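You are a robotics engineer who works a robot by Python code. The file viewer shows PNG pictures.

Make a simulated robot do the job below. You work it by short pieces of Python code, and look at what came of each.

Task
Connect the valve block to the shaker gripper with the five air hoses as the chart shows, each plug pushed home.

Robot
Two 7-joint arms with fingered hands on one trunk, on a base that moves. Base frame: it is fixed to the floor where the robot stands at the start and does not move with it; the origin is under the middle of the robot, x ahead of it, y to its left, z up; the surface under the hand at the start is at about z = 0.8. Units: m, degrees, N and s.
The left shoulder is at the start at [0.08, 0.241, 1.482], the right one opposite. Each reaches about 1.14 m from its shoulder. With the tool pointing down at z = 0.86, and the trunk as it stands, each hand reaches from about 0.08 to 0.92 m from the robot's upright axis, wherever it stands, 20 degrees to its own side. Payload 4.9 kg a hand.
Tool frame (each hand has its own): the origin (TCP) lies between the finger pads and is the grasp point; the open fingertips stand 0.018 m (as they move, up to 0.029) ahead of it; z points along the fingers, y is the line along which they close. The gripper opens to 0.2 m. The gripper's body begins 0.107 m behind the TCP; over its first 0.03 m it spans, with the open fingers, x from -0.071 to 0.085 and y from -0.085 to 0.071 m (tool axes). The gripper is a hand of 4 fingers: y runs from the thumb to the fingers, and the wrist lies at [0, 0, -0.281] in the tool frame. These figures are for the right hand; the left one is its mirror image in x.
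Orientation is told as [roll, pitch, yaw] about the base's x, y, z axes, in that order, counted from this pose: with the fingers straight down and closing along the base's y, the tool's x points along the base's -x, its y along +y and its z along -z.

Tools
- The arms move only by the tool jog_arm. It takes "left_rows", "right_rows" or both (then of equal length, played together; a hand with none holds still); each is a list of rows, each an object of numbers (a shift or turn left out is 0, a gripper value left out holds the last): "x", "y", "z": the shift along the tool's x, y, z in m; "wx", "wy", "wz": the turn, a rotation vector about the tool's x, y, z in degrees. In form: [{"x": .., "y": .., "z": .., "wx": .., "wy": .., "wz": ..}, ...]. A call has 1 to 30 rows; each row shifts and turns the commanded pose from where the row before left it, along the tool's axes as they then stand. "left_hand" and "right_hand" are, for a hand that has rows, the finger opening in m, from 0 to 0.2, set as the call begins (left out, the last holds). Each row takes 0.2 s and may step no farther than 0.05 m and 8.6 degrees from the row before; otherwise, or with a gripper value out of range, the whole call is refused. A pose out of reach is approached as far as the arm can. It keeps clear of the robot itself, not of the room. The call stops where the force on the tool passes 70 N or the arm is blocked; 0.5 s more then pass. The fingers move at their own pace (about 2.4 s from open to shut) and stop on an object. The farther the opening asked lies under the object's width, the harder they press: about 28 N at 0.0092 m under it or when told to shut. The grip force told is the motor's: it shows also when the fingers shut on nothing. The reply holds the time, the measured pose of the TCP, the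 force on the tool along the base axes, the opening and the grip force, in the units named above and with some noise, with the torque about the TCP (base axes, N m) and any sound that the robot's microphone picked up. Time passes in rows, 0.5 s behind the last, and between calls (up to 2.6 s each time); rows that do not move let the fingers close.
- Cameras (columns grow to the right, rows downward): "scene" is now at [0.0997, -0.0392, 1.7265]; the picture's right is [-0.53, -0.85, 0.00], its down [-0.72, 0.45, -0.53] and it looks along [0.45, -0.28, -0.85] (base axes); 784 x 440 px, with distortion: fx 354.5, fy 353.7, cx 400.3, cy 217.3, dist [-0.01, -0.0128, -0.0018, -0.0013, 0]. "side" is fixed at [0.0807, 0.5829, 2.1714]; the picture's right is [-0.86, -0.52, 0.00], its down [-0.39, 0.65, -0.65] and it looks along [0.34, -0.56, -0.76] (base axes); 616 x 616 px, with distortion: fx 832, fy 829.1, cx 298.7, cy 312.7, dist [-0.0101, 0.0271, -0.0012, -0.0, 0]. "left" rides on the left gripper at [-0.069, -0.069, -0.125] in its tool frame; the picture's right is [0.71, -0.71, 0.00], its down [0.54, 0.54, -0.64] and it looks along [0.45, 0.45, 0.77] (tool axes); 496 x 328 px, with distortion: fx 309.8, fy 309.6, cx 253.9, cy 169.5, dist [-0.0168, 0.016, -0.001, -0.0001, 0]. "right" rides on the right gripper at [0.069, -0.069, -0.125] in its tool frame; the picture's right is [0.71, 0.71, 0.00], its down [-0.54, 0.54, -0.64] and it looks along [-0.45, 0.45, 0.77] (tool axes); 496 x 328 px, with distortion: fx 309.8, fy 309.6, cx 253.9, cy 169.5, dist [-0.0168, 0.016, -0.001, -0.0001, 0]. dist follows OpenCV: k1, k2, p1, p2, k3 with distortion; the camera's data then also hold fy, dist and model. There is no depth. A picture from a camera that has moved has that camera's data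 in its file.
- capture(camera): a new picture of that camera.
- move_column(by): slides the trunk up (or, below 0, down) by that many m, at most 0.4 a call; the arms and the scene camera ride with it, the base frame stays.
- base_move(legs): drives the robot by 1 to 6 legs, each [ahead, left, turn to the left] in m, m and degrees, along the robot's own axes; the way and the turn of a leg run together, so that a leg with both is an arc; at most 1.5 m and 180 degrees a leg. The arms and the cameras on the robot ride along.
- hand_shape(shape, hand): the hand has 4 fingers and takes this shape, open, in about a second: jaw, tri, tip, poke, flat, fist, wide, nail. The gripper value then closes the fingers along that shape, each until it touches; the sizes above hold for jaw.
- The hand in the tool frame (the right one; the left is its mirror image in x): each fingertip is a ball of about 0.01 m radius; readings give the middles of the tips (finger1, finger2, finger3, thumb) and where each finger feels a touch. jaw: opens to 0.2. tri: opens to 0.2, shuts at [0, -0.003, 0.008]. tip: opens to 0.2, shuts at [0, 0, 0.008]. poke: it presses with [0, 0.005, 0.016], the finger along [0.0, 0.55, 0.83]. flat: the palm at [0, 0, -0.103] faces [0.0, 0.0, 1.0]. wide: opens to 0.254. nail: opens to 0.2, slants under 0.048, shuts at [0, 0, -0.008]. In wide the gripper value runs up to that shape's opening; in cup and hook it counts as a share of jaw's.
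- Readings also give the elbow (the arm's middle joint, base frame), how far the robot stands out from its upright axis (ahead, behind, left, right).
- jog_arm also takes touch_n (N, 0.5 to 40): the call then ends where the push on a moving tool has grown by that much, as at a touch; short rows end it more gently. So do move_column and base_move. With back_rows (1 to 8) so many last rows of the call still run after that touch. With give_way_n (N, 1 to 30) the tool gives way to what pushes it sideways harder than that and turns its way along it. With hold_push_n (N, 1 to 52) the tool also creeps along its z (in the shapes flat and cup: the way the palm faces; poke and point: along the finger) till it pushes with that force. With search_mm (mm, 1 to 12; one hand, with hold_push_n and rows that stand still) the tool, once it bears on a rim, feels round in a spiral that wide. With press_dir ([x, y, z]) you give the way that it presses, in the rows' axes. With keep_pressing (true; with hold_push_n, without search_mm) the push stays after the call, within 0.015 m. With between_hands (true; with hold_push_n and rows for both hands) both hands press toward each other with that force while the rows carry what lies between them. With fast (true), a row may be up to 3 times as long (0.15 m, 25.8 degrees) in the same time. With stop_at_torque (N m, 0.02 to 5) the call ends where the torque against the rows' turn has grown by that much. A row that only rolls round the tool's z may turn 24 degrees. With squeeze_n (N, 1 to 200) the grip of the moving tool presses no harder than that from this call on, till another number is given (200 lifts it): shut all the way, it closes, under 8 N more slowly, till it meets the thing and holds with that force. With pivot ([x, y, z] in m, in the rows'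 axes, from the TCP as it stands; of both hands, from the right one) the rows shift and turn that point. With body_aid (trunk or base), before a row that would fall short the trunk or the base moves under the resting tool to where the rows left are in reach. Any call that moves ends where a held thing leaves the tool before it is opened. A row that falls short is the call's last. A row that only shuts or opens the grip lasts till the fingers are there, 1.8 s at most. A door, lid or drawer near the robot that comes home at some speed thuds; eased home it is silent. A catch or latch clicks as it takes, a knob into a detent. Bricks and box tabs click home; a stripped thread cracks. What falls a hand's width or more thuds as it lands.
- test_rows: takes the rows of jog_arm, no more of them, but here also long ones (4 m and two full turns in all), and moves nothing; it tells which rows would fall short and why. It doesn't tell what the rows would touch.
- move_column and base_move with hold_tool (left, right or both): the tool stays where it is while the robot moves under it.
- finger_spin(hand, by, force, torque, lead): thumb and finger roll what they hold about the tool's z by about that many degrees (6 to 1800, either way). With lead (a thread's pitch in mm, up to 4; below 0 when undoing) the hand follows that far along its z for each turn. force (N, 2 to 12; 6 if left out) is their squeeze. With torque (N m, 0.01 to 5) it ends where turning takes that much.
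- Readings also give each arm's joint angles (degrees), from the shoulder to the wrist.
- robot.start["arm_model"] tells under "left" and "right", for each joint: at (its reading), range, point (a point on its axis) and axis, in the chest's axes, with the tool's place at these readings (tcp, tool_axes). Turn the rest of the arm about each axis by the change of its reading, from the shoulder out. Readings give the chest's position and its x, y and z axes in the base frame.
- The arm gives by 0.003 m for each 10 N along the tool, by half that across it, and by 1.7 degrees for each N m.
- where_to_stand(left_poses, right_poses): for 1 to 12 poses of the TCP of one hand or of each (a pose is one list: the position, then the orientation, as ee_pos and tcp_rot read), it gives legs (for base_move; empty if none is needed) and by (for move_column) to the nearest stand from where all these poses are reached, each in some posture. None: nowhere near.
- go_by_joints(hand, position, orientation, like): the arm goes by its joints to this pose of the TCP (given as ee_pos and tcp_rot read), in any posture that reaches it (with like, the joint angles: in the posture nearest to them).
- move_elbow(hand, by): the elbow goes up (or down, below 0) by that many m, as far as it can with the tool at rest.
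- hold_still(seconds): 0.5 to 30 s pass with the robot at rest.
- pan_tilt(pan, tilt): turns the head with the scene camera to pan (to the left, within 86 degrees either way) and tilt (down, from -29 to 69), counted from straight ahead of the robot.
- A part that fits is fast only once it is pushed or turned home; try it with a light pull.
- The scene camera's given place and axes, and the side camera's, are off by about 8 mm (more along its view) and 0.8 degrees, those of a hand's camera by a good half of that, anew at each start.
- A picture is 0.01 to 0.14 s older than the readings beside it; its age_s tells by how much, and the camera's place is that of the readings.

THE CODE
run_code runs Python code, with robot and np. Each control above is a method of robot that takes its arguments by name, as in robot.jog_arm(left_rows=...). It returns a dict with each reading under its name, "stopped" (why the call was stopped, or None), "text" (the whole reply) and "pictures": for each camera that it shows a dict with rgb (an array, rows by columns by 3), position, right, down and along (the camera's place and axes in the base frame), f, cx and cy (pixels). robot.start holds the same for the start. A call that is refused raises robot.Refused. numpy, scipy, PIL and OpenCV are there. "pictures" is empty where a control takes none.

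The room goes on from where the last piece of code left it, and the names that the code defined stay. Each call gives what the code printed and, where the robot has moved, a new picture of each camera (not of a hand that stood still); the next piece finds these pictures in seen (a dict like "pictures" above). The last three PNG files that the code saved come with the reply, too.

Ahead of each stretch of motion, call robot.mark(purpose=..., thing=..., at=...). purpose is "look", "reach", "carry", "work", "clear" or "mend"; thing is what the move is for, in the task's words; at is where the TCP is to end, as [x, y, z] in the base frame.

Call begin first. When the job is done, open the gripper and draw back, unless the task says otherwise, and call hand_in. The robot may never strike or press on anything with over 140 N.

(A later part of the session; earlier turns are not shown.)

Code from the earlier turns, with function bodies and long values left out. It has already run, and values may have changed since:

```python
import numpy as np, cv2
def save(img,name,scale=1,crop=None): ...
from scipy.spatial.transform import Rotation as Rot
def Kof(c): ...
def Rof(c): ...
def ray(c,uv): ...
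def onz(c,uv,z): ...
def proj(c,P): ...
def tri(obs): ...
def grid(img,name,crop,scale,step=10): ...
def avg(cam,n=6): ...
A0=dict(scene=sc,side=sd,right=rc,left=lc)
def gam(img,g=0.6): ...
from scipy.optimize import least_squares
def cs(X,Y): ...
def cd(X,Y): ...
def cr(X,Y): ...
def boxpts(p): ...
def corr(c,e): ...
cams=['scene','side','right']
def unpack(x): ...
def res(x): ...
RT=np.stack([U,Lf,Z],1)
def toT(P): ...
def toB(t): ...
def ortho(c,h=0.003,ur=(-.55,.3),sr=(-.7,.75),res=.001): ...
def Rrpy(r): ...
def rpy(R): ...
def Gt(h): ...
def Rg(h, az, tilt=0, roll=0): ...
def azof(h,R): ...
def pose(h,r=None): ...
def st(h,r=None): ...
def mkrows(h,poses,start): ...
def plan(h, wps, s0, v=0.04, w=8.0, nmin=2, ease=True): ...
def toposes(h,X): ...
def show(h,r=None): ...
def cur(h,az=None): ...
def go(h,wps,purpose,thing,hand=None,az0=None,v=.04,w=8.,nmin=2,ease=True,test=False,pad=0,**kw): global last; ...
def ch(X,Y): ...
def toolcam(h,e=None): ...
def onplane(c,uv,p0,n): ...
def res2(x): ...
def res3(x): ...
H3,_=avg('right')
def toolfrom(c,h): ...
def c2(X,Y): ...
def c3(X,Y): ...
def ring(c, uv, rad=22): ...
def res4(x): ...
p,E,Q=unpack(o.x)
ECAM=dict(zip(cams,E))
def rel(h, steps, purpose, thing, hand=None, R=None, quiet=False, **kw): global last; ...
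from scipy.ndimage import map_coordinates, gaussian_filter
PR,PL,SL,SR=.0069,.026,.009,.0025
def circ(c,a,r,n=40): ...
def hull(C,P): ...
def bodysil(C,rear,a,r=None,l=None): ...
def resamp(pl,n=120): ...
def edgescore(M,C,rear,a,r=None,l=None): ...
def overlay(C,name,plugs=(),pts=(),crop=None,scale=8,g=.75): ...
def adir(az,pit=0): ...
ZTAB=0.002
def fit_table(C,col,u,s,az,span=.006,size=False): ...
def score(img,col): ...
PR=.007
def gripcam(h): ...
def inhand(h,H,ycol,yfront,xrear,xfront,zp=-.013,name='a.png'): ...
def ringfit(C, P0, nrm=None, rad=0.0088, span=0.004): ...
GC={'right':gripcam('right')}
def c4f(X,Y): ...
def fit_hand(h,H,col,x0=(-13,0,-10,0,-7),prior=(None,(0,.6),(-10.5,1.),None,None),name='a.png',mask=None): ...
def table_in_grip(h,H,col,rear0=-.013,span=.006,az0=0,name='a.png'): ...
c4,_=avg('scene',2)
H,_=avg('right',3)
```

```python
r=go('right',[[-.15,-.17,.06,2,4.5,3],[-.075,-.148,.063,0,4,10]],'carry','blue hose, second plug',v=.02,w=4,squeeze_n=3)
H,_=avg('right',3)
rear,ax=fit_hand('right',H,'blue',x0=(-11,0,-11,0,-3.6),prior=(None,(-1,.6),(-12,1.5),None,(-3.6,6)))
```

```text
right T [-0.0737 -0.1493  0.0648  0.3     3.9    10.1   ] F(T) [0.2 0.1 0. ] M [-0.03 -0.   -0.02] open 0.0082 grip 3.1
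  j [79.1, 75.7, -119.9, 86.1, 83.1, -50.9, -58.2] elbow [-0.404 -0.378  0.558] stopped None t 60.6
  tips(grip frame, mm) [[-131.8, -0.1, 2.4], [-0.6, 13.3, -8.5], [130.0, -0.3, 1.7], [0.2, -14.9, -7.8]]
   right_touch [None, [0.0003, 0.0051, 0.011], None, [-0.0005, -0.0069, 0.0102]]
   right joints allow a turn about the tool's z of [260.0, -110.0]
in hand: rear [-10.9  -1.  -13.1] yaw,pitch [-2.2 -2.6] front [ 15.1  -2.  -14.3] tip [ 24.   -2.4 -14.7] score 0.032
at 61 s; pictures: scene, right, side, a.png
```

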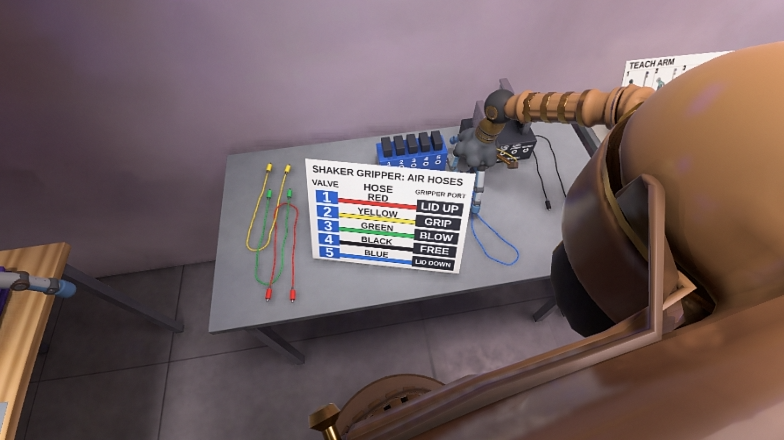

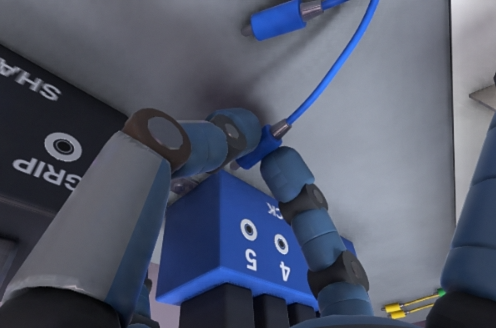

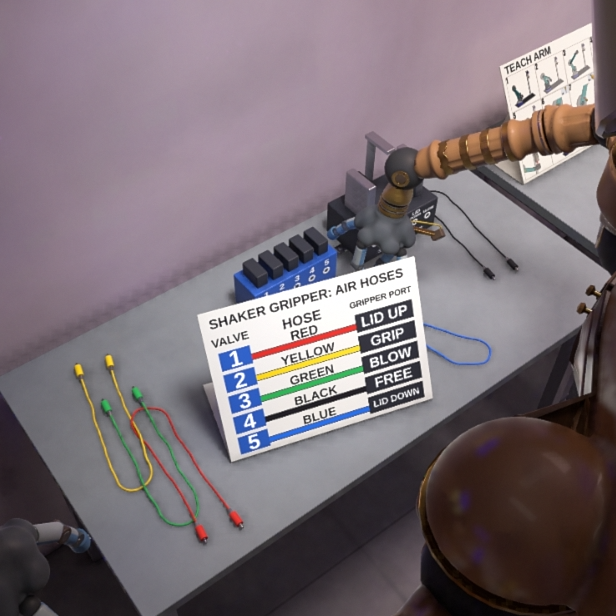

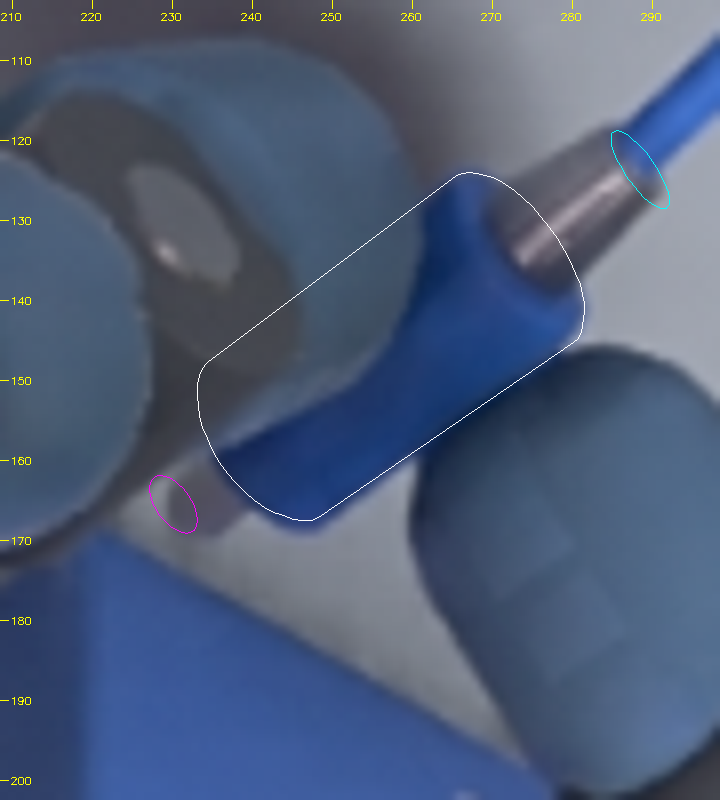

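```python
C=corr(H,ECAM['right']);g5=ringfit(C,Q['v5']);ringfit(C,Q['v4']);print(toT(Q['v5']))
P,R=toolfrom(H,'right');print(toT(P),azof('right',R))
print('corners',toT(onz(C,(219,168),p['zt'])),toT(onz(C,(219,272),Q['vTFR'][2])),toT(onz(C,(157,299),Q['vTFR'][2])),toT(Q['vTBR']))
def score2(img,col):
    f=img.astype(float);r,g,b=[gaussian_filter(f[...,i],.4) for i in range(3)]
    if col=='black': return -(r+g+b)/3/255
    return {'blue':b-.7*g-.4*r,'red':r-.7*g-.3*b,'green':g-.7*r-.3*b,'yellow':(r+g)/2-b}[col]/255
def fit_pts(h,H,pts,x0=(-11,-1,-12,0,-3),prior=(None,(-1,.7),(-12,1.),None,None),name='a.png'):
    # pts: picked points on the body's outline
    c=dict(GC[h]);c['rgb']=H['rgb']
    def f(x):
        a=adir(x[3],x[4]);rear=np.array(x[:3])/1e3;mid=(rear-a*rear[0]/a[0])*1e3;s=bodysil(c,rear,a).astype('f')
        r=[cv2.pointPolygonTest(s,(float(u),float(v)),True)/.4 for u,v in pts]
        for v,pr in zip((x[0],mid[1],mid[2],x[3],x[4]),prior):
            if pr: r.append((v-pr[0])/pr[1])
        return r
    o_=least_squares(f,x0,diff_step=1e-2,x_scale=[1,1,1,3,3]);x=o_.x;rear=x[:3]/1e3;a=adir(x[3],x[4])
    print('in hand: rear',x[:3].round(1),'yaw,pitch',x[3:].round(1),'tip',((rear+a*(PL+SL))*1e3).round(1),'res',np.round(o_.fun,1))
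    if name: overlay(c,name,[(rear,a)])
    return rear,a
score=score2
rear,ax=fit_hand('right',H,'blue',x0=(-11,0,-11,0,-3.6),prior=(None,(-1,.6),(-12,1.),(0,4),(-3.6,4)))
```

```text
ring [-0.0014 -0.084   0.0509] r 9.31 px [248.5 229.2] score 0.308
ring [-0.0014 -0.0434  0.051 ] r 9.22 px [281.  243.6] score 0.295
[-0.0014 -0.0856  0.0506]
[-0.0756 -0.1491  0.0649] [ 0.2307  3.9423 10.0838]
corners [-0.0014 -0.1152  0.0033] [ 0.0047 -0.1099  0.0905] [ 0.075  -0.114   0.0905] [ 0.0757 -0.1142  0.0905]
in hand: rear [-11.   -1.4 -12.9] yaw,pitch [-0.9  0.3] front [ 15.   -1.9 -12.8] tip [ 24.   -2.  -12.7] score 0.052
at 61 s; pictures: a.png
```

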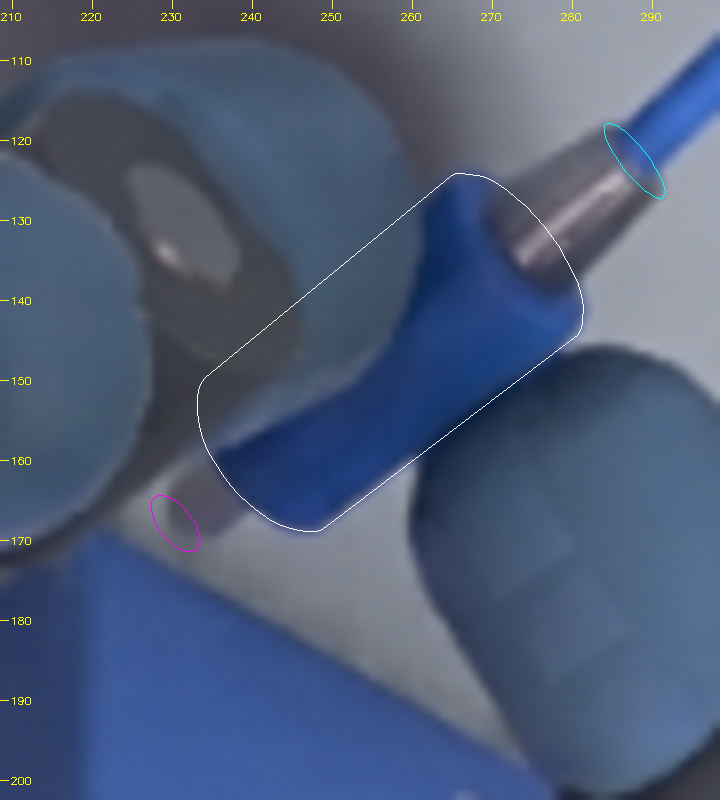

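```python
def tcp_for(h,pt_grip,target,az,tilt,roll):
    RG=Rot.from_euler('ZYX',[az,-tilt,roll],degrees=True).as_matrix();return list(np.array(target)-RG@np.array(pt_grip))+[az,tilt,roll]
TIP=np.array([.0236,-.002,-.0127])
r=go('right',[tcp_for('right',TIP,[-.02,-.14,.051],.5,3,16),tcp_for('right',TIP,[-.0055,-.125,.051],.5,3,24)],'carry','blue hose plug to valve 5',v=.015,w=4)
r=go('right',[tcp_for('right',TIP,[-.005,-.0845,.051],.5,3,25)],'carry','blue hose plug to valve 5',v=.005,touch_n=3,ease=False)
H,_=avg('right',3);C=corr(H,ECAM['right']);g5=ringfit(C,Q['v5'])
P,R=toolfrom(H,'right');print('tip',toT(P+R@Gt('right')@TIP))
grid(gam(H['rgb'],.7),'a.png',(195,115,300,215),9)
```

```text
right T [-0.0303 -0.1272  0.0596  0.1     3.3    23.8   ] F(T) [ 0.3  0.4 -0.7] M [-0.02  0.01  0.01] open 0.0082 grip 2.9
  j [77.4, 68.6, -110.9, 71.4, 100.1, -54.3, -80.6] elbow [-0.4   -0.355  0.506] stopped None t 62.3
  tips(grip frame, mm) [[-131.8, -0.1, 2.4], [-0.6, 13.3, -8.5], [130.9, 0.4, 1.5], [0.2, -14.9, -7.8]]
   right_touch [None, [0.0, 0.0063, 0.0108], None, [-0.0004, -0.0065, 0.0106]]
   right joints allow a turn about the tool's z of [270.0, -90.0]
right T [-0.0288 -0.0882  0.0632  0.6     2.9    24.7   ] F(T) [-0.3 -0.2 -0.7] M [0.01 0.02 0.  ] open 0.0078 grip 3.6
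  j [75.3, 68.4, -111.0, 73.0, 99.8, -53.3, -77.5] elbow [-0.388 -0.341  0.506] stopped None t 64.4
  tips(grip frame, mm) [[-131.8, -0.1, 2.4], [-0.1, 12.2, -8.5], [130.9, 0.4, 1.5], [0.2, -15.5, -9.4]]
   right_touch [None, [-0.0001, 0.0044, 0.011], None, [-0.0004, -0.0081, 0.0112]]
   right joints allow a turn about the tool's z of [270.0, -90.0]
ring [-0.0014 -0.0848  0.0508] r 8.92 px [227.1 168.9] score 0.07
tip [-0.0048 -0.0851  0.0519]
at 65 s; pictures: scene, right, side, a.png
```

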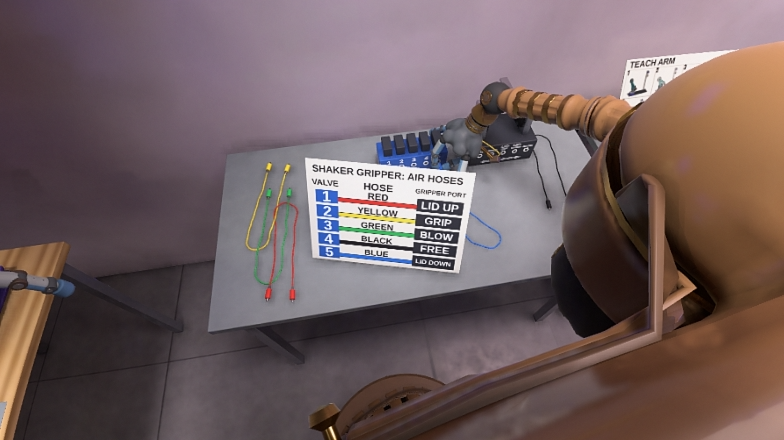

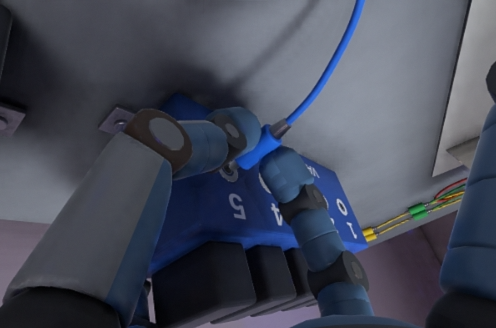

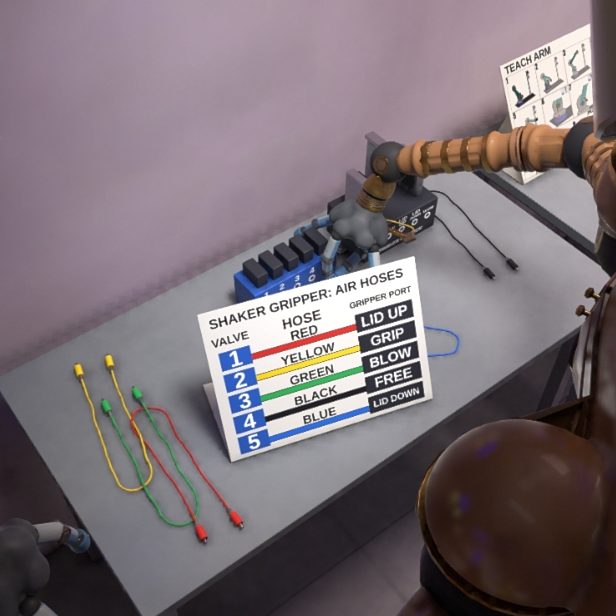

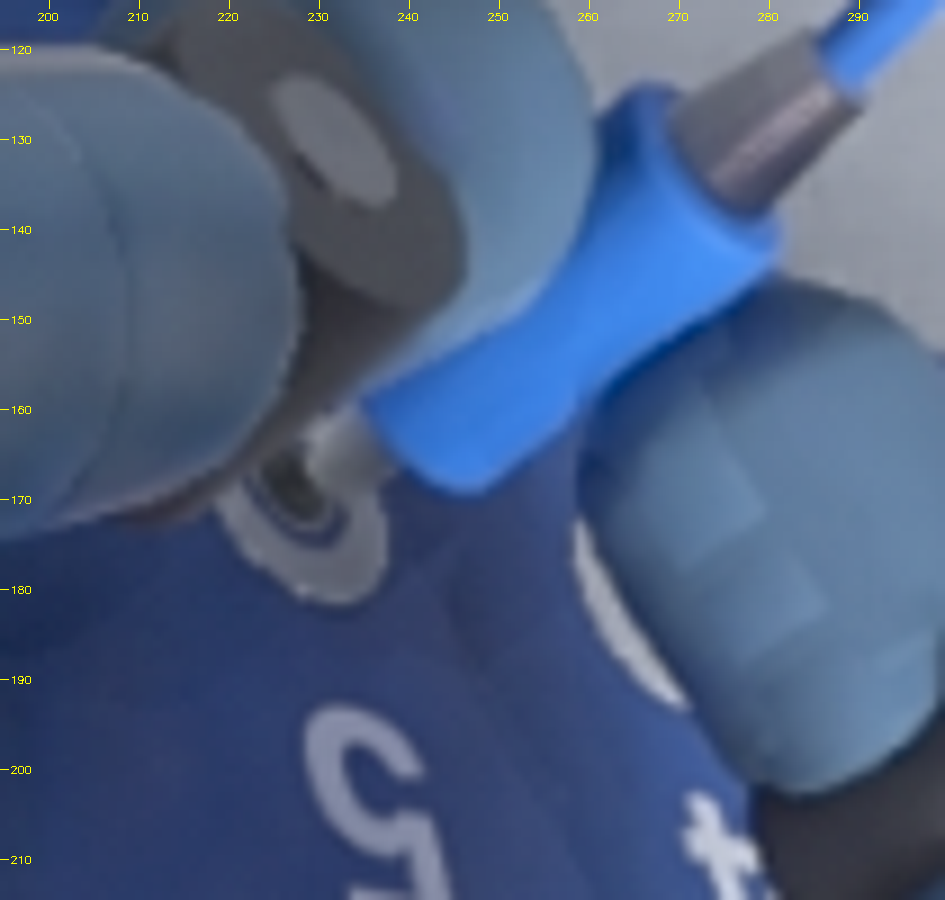

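```python
r=rel('right',[[.0015,0,-.0005]]+[[.001,0,0]]*6+[[0,0,0]]*2,'work','blue hose plug into valve 5',touch_n=2,squeeze_n=5)
H,_=avg('right',3);C=corr(H,ECAM['right']);g5=ringfit(C,Q['v5'],span=.002)
P,R=toolfrom(H,'right');print('tip',toT(P+R@Gt('right')@TIP))
grid(gam(H['rgb'],.7),'a.png',(195,115,300,215),9)
```

```text
right T [-0.026  -0.0882  0.0635  0.6     2.9    24.7   ] F(T) [-0.4  0.3 -0.7] M [-0.02 -0.03 -0.02] open 0.0058 grip 0.0
  j [75.0, 68.3, -110.7, 72.4, 99.9, -53.5, -77.8] elbow [-0.389 -0.342  0.505] stopped stopped in row 4 (right hand): the held thing left the tool; the commanded pose is now the measured one t 65.7
  tips(grip frame, mm) [[-143.3, -0.8, 10.5], [-0.1, 12.2, -8.5], [144.9, 0.0, 12.7], [-0.2, -13.0, -7.0]]
   right joints allow a turn about the tool's z of [270.0, -90.0]
   stopped in row 4 (right hand) the held thing left the tool; the commanded pose is now the measured one
ring [-0.0014 -0.0813  0.0478] r 9.11 px [230.2 166.4] score 0.08
tip [-0.004  -0.0842  0.0509]
at 66 s; pictures: scene, side, a.png
```

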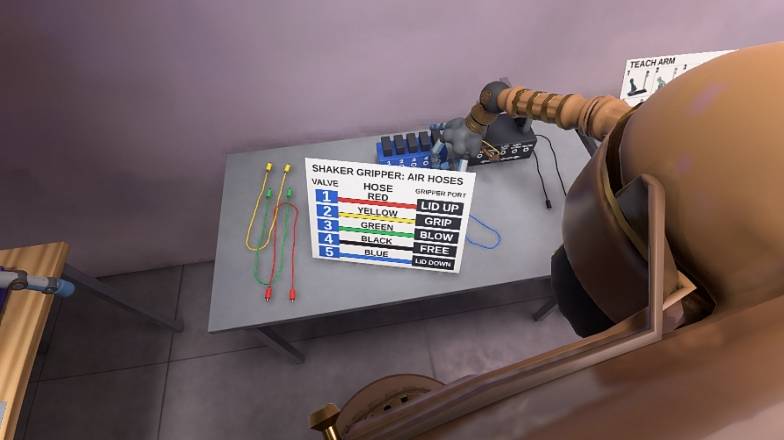

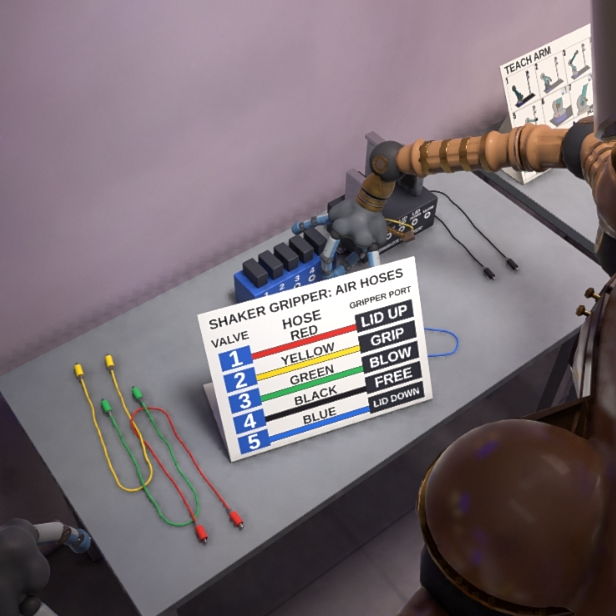

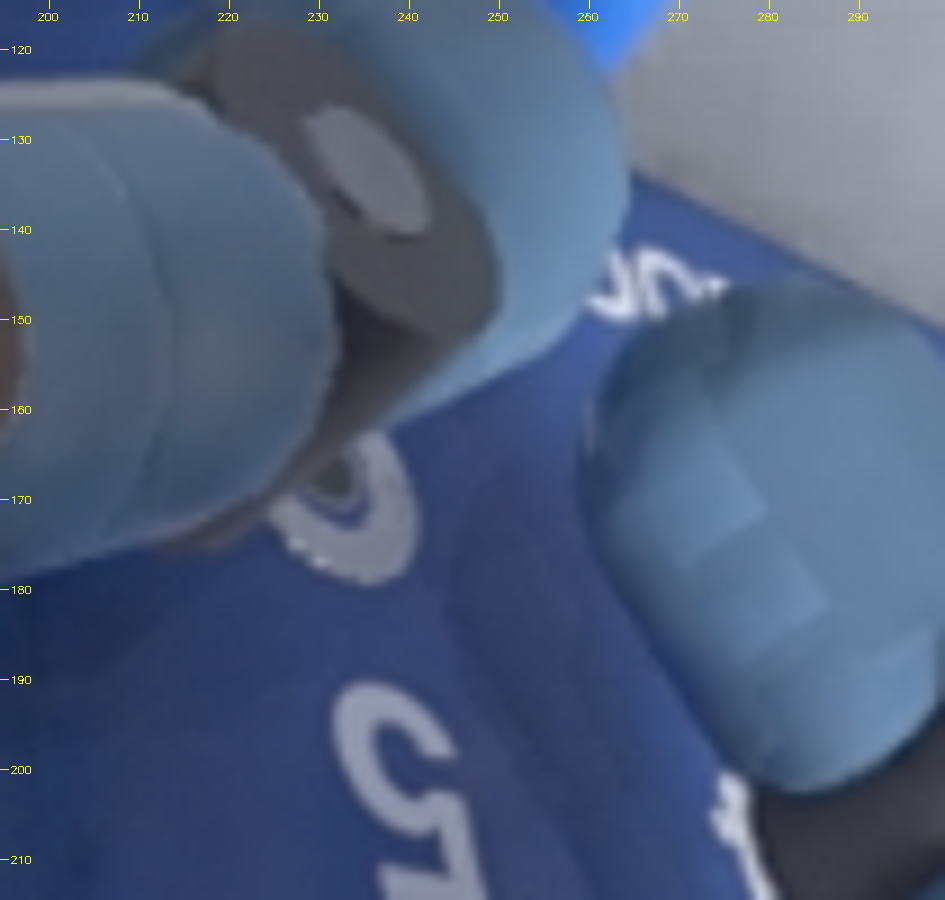

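```python
grid(gam(H['rgb'],.7),'a.png',(0,0,496,328),2.5,50)
c4,_=avg('scene',2);grid(gam(c4['rgb']),'b.png',(400,100,530,260),7)
```

```text
at 66 s; pictures: a.png, b.png
```

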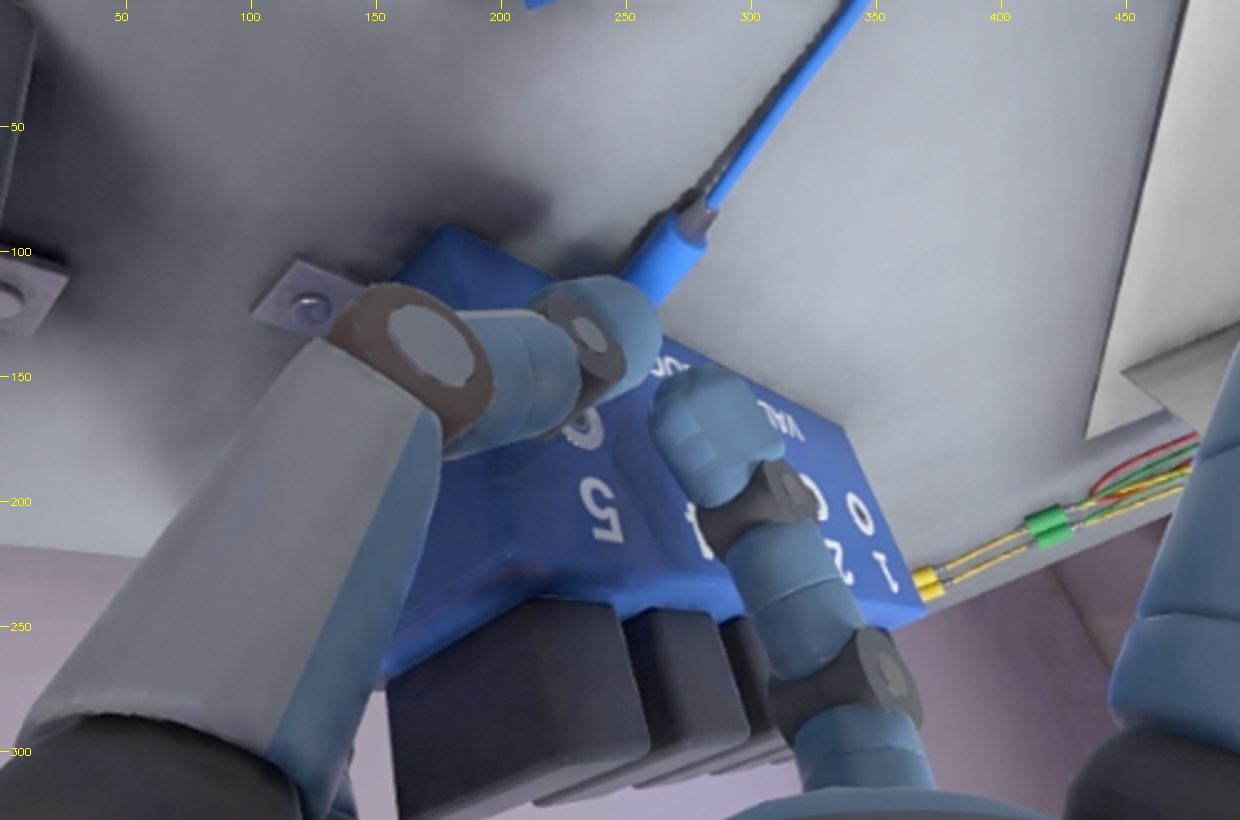

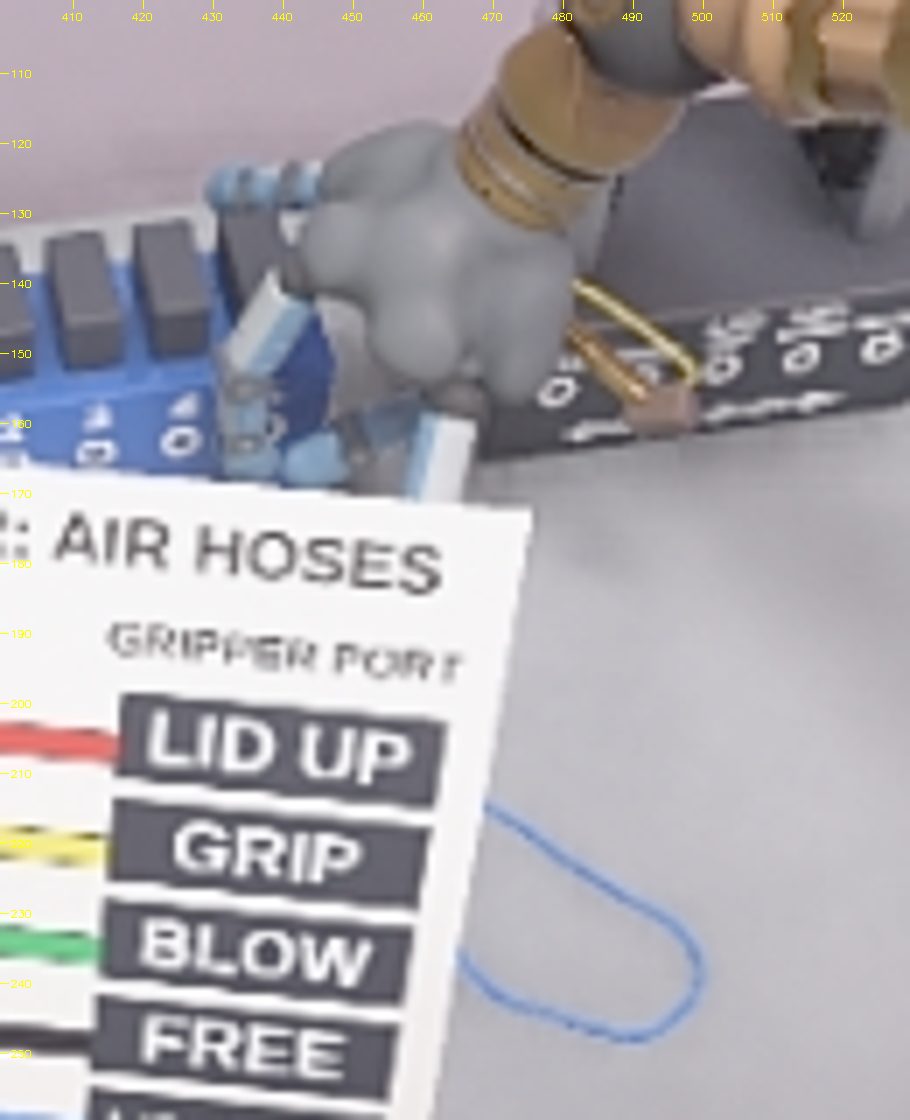

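```python
r=go('right',[[-.028,-.1,.11,0,3,18],[-.04,-.125,.16,-8,1,6],[-.075,-.14,.17,-20,0,0]],'mend','blue hose plug',v=.035,w=7)
H,_=avg('right',2)
last=robot.hand_shape(shape='jaw',hand='right')
FW={'right':np.array([-1,1,0])/2**.5,'left':np.array([1,1,0])/2**.5};GC={'right':gripcam('right')};show('right')
H2_,_=avg('right',3)
grid(gam(H2_['rgb'],.7),'a.png',(0,0,496,328),2.5,50)
```

```text
right T [ -0.0741  -0.1408   0.1705 -20.1      0.2      0.4   ] F(T) [ 0.3 -0.6  0.7] M [-0.02 -0.01  0.03] open 0.0059 grip 0.0
  j [74.6, 87.9, -118.5, 95.3, 84.6, -61.3, -25.1] elbow [-0.365 -0.369  0.653] stopped None t 67.7
  tips(grip frame, mm) [[-144.2, 0.5, 11.1], [-0.1, 12.2, -8.5], [146.6, -0.3, 12.7], [-0.2, -13.0, -7.0]]
   right joints allow a turn about the tool's z of [200.0, -140.0]
right T [-0.0741 -0.1408  0.1706 24.9002  0.4243  0.1414] F(T) [-0.2  1.1 -0.2] M [0.01 0.   0.  ] open 0.1908 grip 0.1
  j [74.5, 87.9, -118.5, 95.3, 84.7, -61.3, -25.3] elbow [-0.365 -0.369  0.653] stopped None t 68.6
  tips(grip frame, mm) [[-77.8, 78.5, -8.5], [75.8, 75.8, -9.3], [78.8, -78.4, -7.4], [-74.9, -75.0, -10.0]]
at 69 s; pictures: scene, right, side, a.png
```

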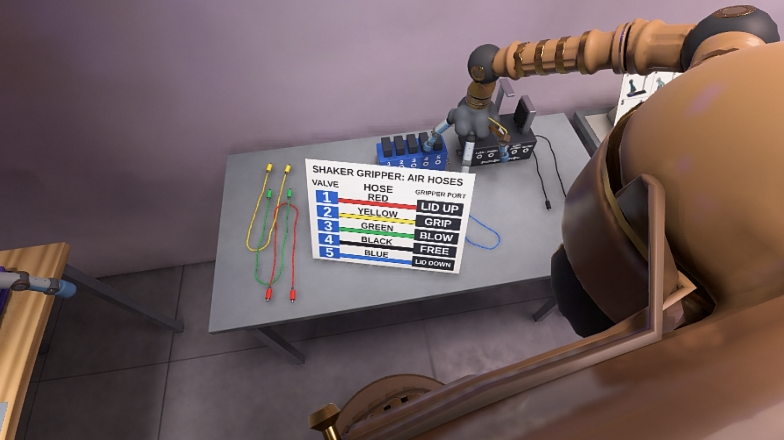

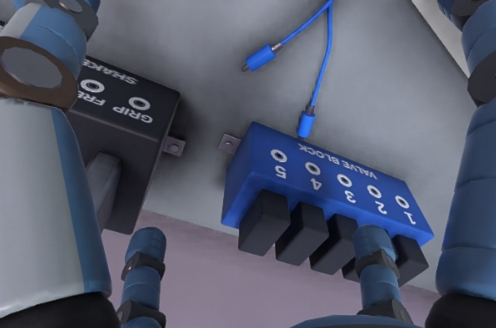

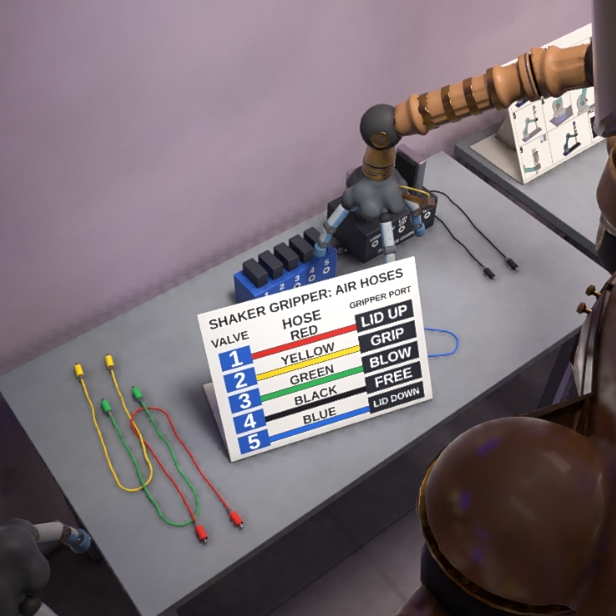

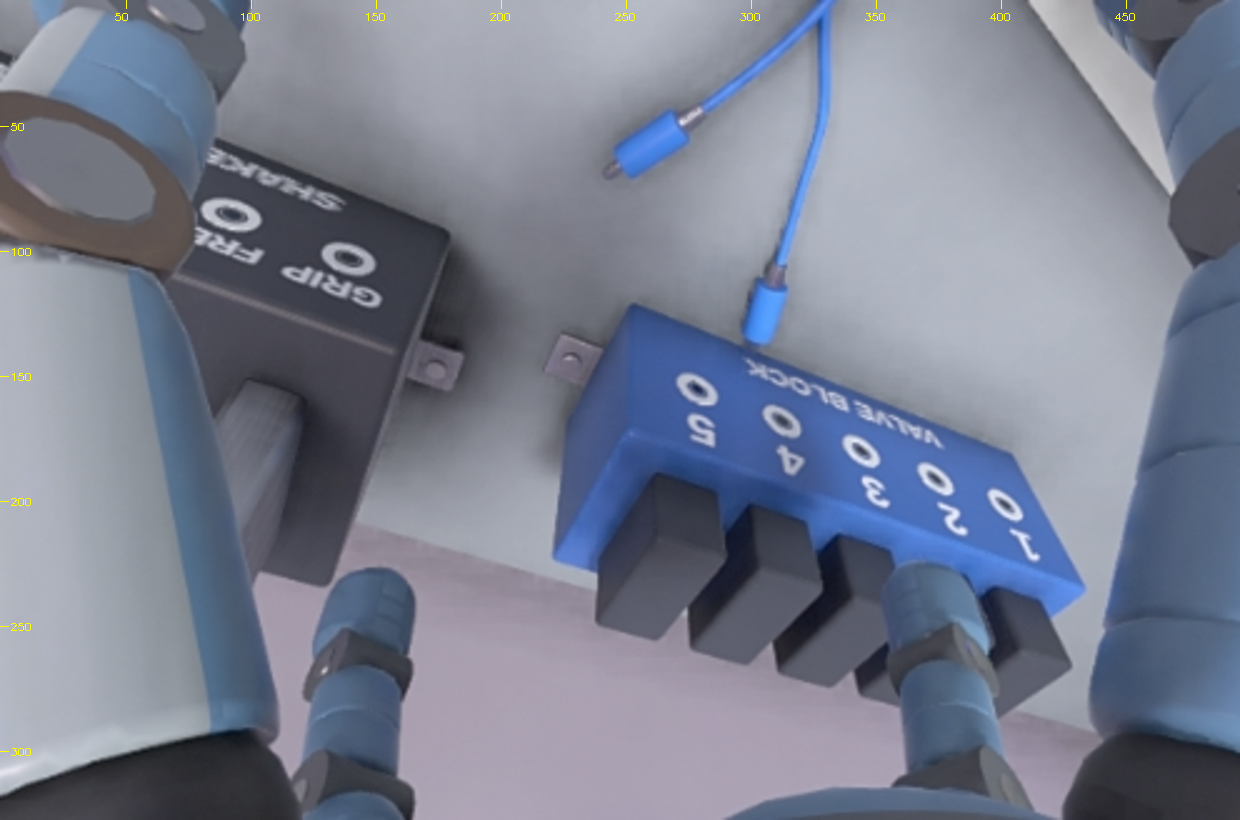

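```python
H=H2_;C=corr(H,ECAM['right']);P,R=toolfrom(H,'right');print(toT(P),azof('right',R))
q=toT(onz(C,(272,50),.809));b1=fit_table(C,'blue',q[0],q[1],-30,span=.004)
q=toT(onz(C,(308.5,113),.809));b2=fit_table(C,'blue',q[0],q[1],8,span=.004)
for n in ('v1','v2','v3','v4','v5','g1'): ringfit(C,Q[n],span=.003)
overlay(C,'a.png',[(toB([b[0],b[1],ZTAB+PR]),RT@adir(b[2])) for b in (b1,b2)],crop=(225,20,335,150),scale=7)
print('plate',toT(onz(C,(411,0),.806)),toT(onz(C,(468,78),.806)))
C0={c:corr(A0[c],ECAM[c]) for c in cams}
print('wall',toT(onz(C0['scene'],(96,277),0.)),toT(onz(C0['scene'],(213,259.4),0.)))
print('plate corner',toT(onz(C0['right'],(318.4,186),.806)),'gusset1 foot',toT(onz(C0['right'],(325.5,151.5),.806)),toT(onz(C0['right'],(427,142),.806)))
for n in ('chTL','chTR','chBL','chBR','jLL','jRL','lidL'): print(n,toT(Q[n]))
```

```text
[-0.0739 -0.1425  0.1697] [24.8033  0.3454  0.1955]
plug rear u,s,az [ -81.54 -132.59  -31.11] score 0.197
plug rear u,s,az [-37.43 -66.24  15.44] score 0.21
ring [-0.0014  0.074   0.0507] r 9.26 px [401.7 201.5] score 0.217
ring [-0.0014  0.0336  0.0508] r 9.29 px [373.7 191.2] score 0.219
ring [-0.0014 -0.0065  0.0505] r 9.35 px [344.1 180. ] score 0.221
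ring [-0.0014 -0.0466  0.0503] r 9.2 px [312.4 168.1] score 0.185
ring [-0.0014 -0.0866  0.05  ] r 9.19 px [278.5 155.3] score 0.218
ring [-0.0017 -0.2273  0.0497] r 9.21 px [139.1 103.1] score 0.234
plate [-0.1671 -0.0433  0.006 ] [-0.1371  0.058   0.006 ]
wall [ 0.229  1.628 -0.8  ] [ 0.2301  1.0199 -0.8   ]
plate corner [-0.072   0.2816  0.006 ] gusset1 foot [-0.106   0.2057  0.006 ] [-0.2722  0.2541  0.006 ]
chTL [-0.113   0.2963  0.2703]
chTR [-0.232  -0.106   0.2696]
chBL [-0.2561  0.3403  0.0068]
chBR [-0.3732 -0.0675 -0.0065]
jLL [ 0.0358 -0.2278  0.1853]
jRL [ 0.032  -0.3722  0.1879]
lidL [ 0.0641 -0.299   0.2348]
at 69 s; pictures: a.png
```

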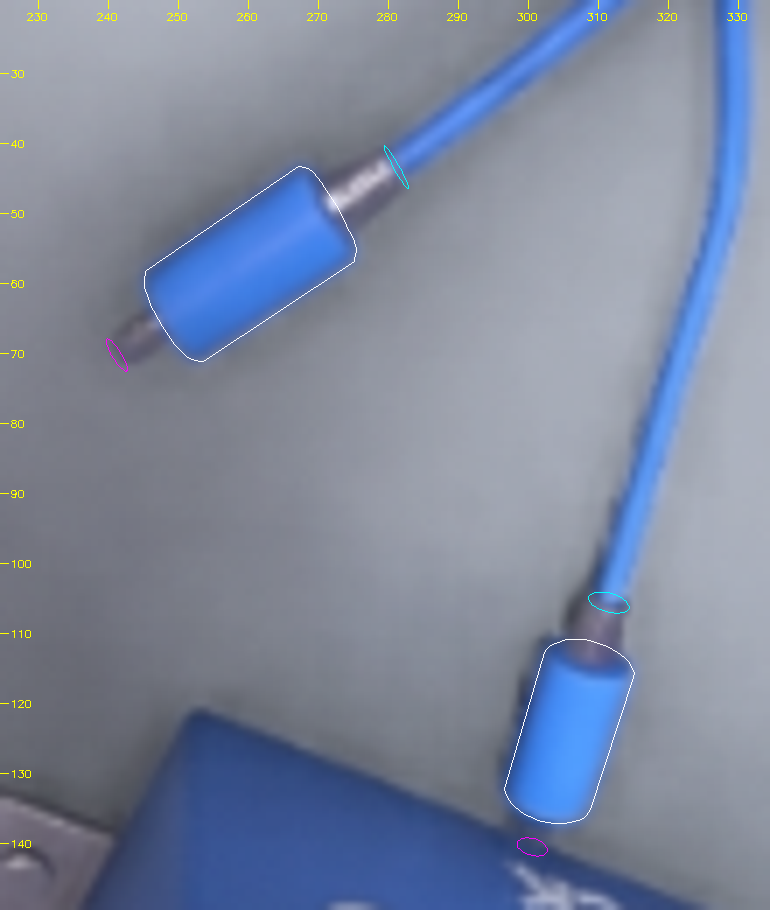

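```python
def pick_pose(b,back=.012,h=.03,tilt=1): 
    c=np.array([b[0],b[1],0])-adir(b[2])*back;return [c[0],c[1],h,b[2],tilt,0]
w=pick_pose(b1)
r=go('right',[[-.074,-.14,.155,-25],[-.078,-.133,.10,-31],w],'mend','blue hose plug',hand=.04,v=.025,w=7,squeeze_n=8)
H,_=avg('right',3);b,c,s=table_in_grip('right',H,'blue',rear0=.012,span=.004)
```

```text
right T [ -0.0917  -0.1271   0.0294 -31.1986   0.6364   0.0707] F(T) [-0.1 -0.   0. ] M [ 0.    0.04 -0.01] open 0.0414 grip 0.1
  j [71.5, 75.8, -124.3, 86.4, 74.3, -55.6, 32.5] elbow [-0.366 -0.339  0.552] stopped None t 72.2
  tips(grip frame, mm) [[-19.7, 19.7, -7.1], [19.0, 19.0, -7.2], [20.9, -20.2, -7.4], [-21.0, -21.3, -6.9]]
   right joints allow a turn about the tool's z of [180.0, -200.0]
plug rear u,s,az [ -83.23 -130.65  -31.11] score 0.095
tool [ -0.0932  -0.1279   0.0288 -31.1233   0.7896   0.0381] centre in grip frame [ 22.7   2.7 -20.1] yaw 0.0
at 72 s; pictures: scene, right, side, a.png
```

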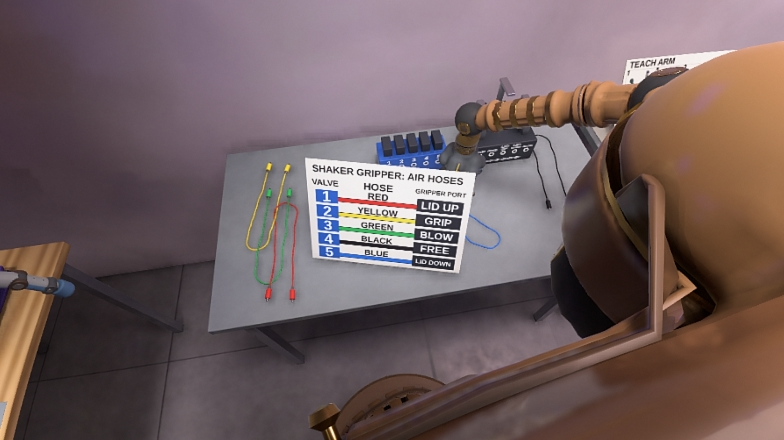

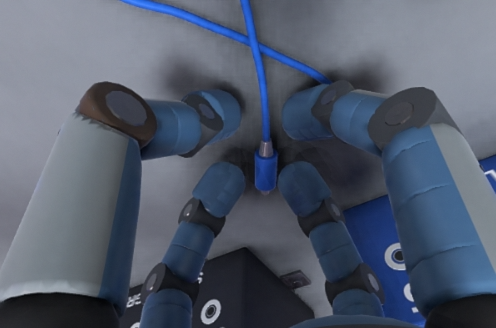

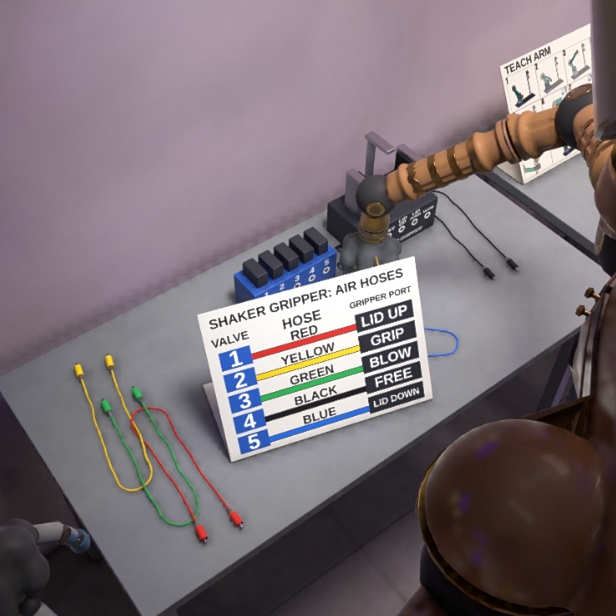

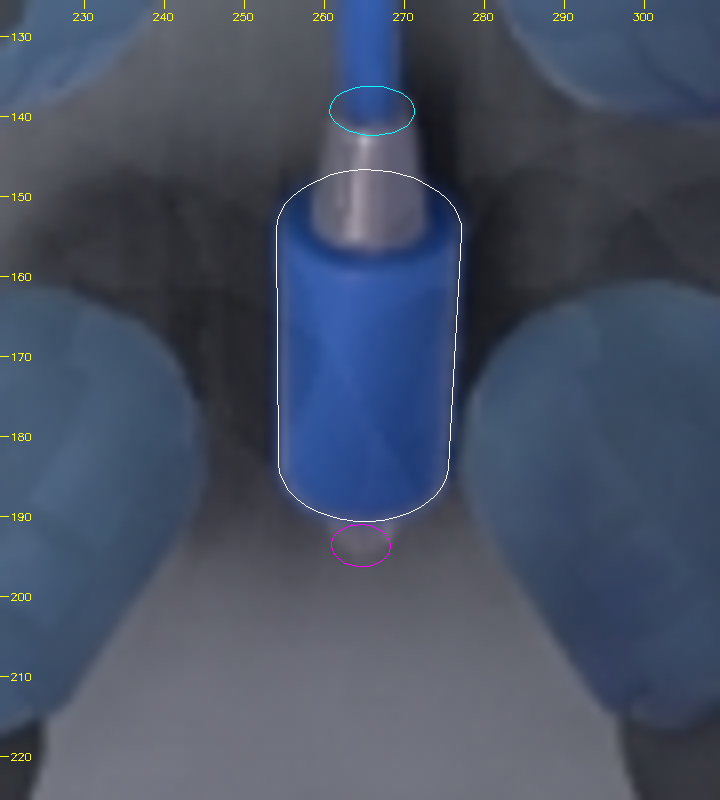

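```python
def finish_pick(h,b,s,thing,purpose='reach',back=.012,sq=8,op=.018,hz=.0205):
    t=np.array([b[0],b[1],0])-adir(b[2])*back;d=np.r_[t[:2]-s[:2],hz-s[2]];da=(b[2]-s[3]+180)%360-180
    n=max(2,int(np.ceil(abs(d[2])/.006)),int(np.ceil(abs(da)/6)))
    w=np.array([.6,.4]+[0]*(n-2)) if n<=3 and abs(da)<10 else np.r_[np.ones(n-1)/(n-1),0]
    rel(h,[[d[0]*k,d[1]*k,d[2]/n,da*k] for k in w]+[[0,0,-.001]],purpose,thing,quiet=True)
    show(h)
    return rel(h,[[0,0,0]]*7,purpose,thing,hand=op,squeeze_n=sq)
r=finish_pick('right',b,s,'blue hose plug','mend',back=.011)
H,_=avg('right',3);grid(gam(H['rgb'],.7),'a.png',(200,100,320,230),8)
```

```text
right T [ -0.0931  -0.1239   0.02   -31.1986   0.6364   0.0707] F(T) [ 0.3 -0.7  0.8] M [-0.02  0.08 -0.02] open 0.0393 grip 0.1
  j [71.0, 74.8, -124.4, 85.2, 73.9, -55.3, 32.4] elbow [-0.358 -0.334  0.543] stopped None t 73.1
  tips(grip frame, mm) [[-20.0, 20.9, -8.1], [21.2, 21.1, -7.4], [21.2, -20.9, -8.1], [-21.4, -20.9, -8.1]]
   right_touch [None, None, None, [0.005, -0.0314, 0.0201]]
   right joints allow a turn about the tool's z of [180.0, -200.0]
right T [ -0.0933  -0.1235   0.0198 -31.1986   0.6364   0.0707] F(T) [-0.7  0.3  0.6] M [-0.01 -0.02 -0.01] open 0.0248 grip 4.6
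  j [71.0, 74.8, -124.4, 85.3, 73.8, -55.3, 32.5] elbow [-0.358 -0.334  0.543] stopped stopped in row 1 (right hand): the held thing left the tool; the commanded pose is now the measured one t 74.3
  tips(grip frame, mm) [[-10.2, 10.0, -4.3], [9.2, 12.4, -4.8], [9.6, -12.2, -5.3], [-12.3, -12.4, -5.7]]
   right_mean force [-0.29, 0.02, 0.97]
   right_touch [None, [-0.003, 0.0103, 0.0093], [-0.0109, 0.0027, 0.0093], None]
   right joints allow a turn about the tool's z of [180.0, -200.0]
   stopped in row 1 (right hand) the held thing left the tool; the commanded pose is now the measured one
at 76 s; pictures: scene, right, side, a.png
```

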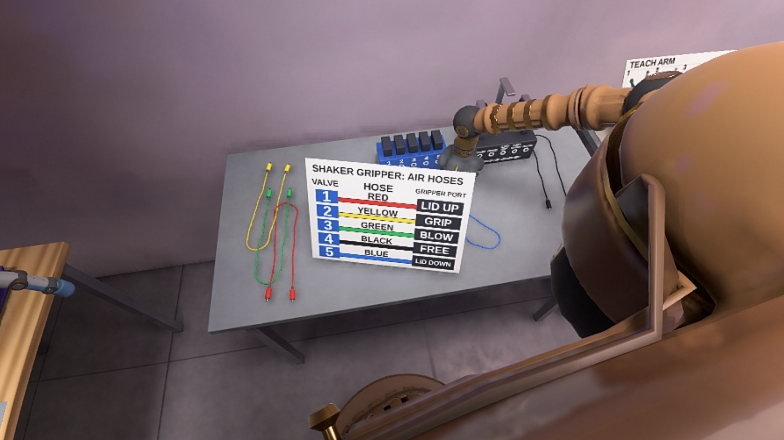

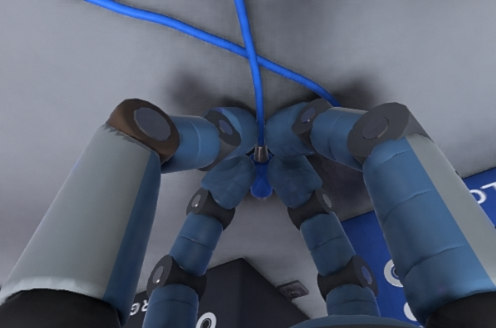

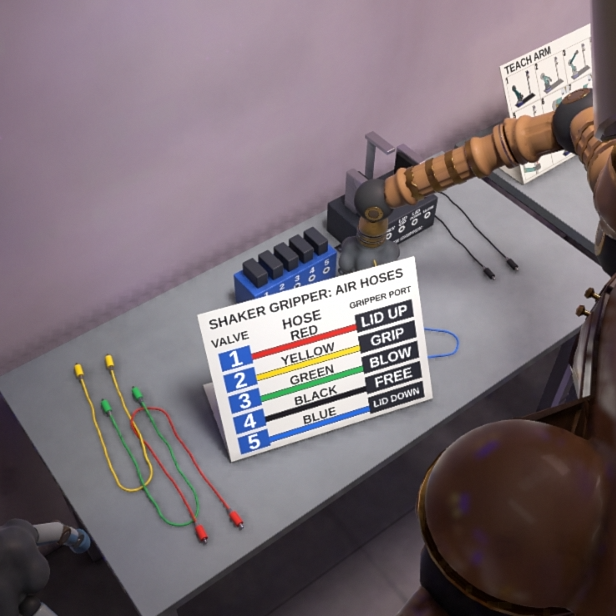

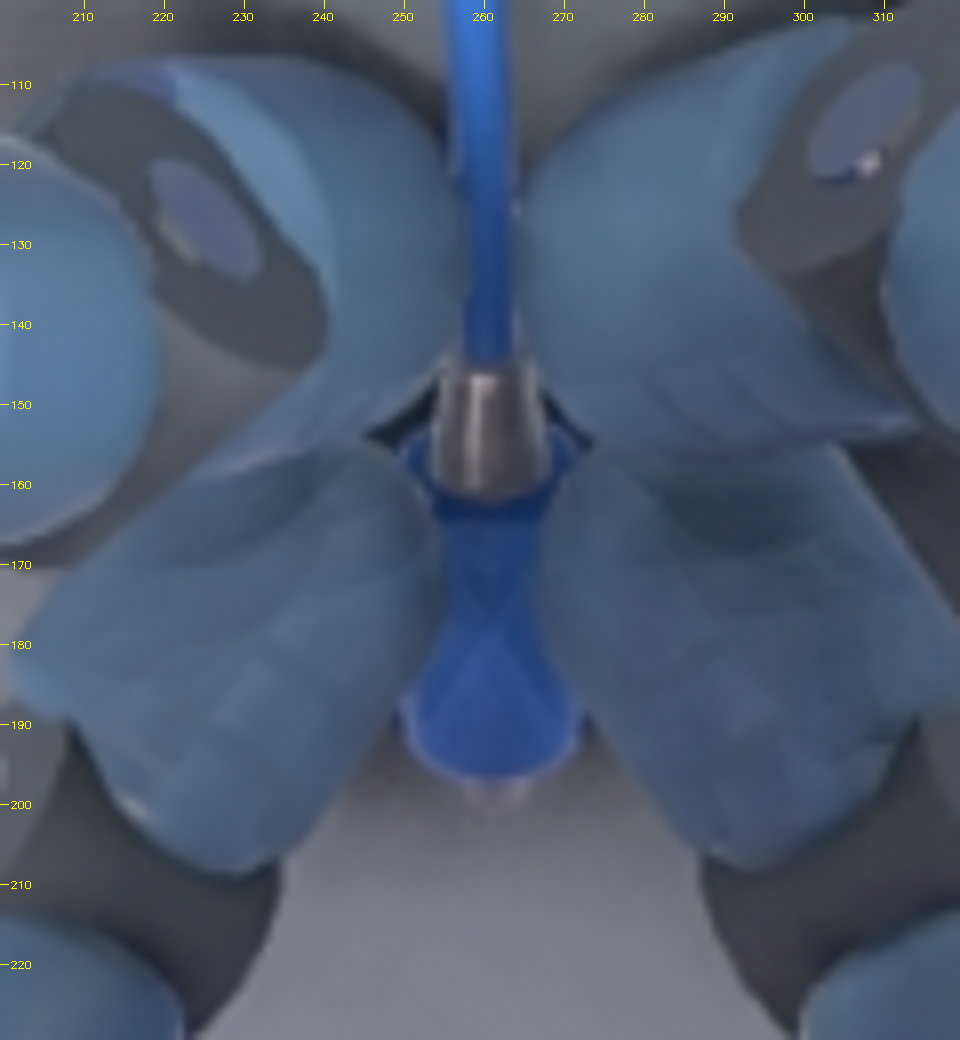

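```python
PL=.0265
inhand('right',H3,178.3,210.2,262,261.5,-.0135,None)
rear,ax=inhand('right',H,162.3,196.7,260.7,261,-.0105)
P,R=toolfrom(H,'right');print(toT(P),azof('right',R))
```

```text
in hand: rear [ 20.5   0.5 -13.5] yaw,pitch [-0.  -0.3] tip [ 56.    0.5 -13.7]
in hand: rear [  5.5  -0.4 -10.3] yaw,pitch [ 1. -2.] tip [ 41.    0.2 -11.5]
[-0.0926 -0.1253  0.0197] [-31.2689   0.7631  -0.0386]
at 76 s; pictures: a.png
```

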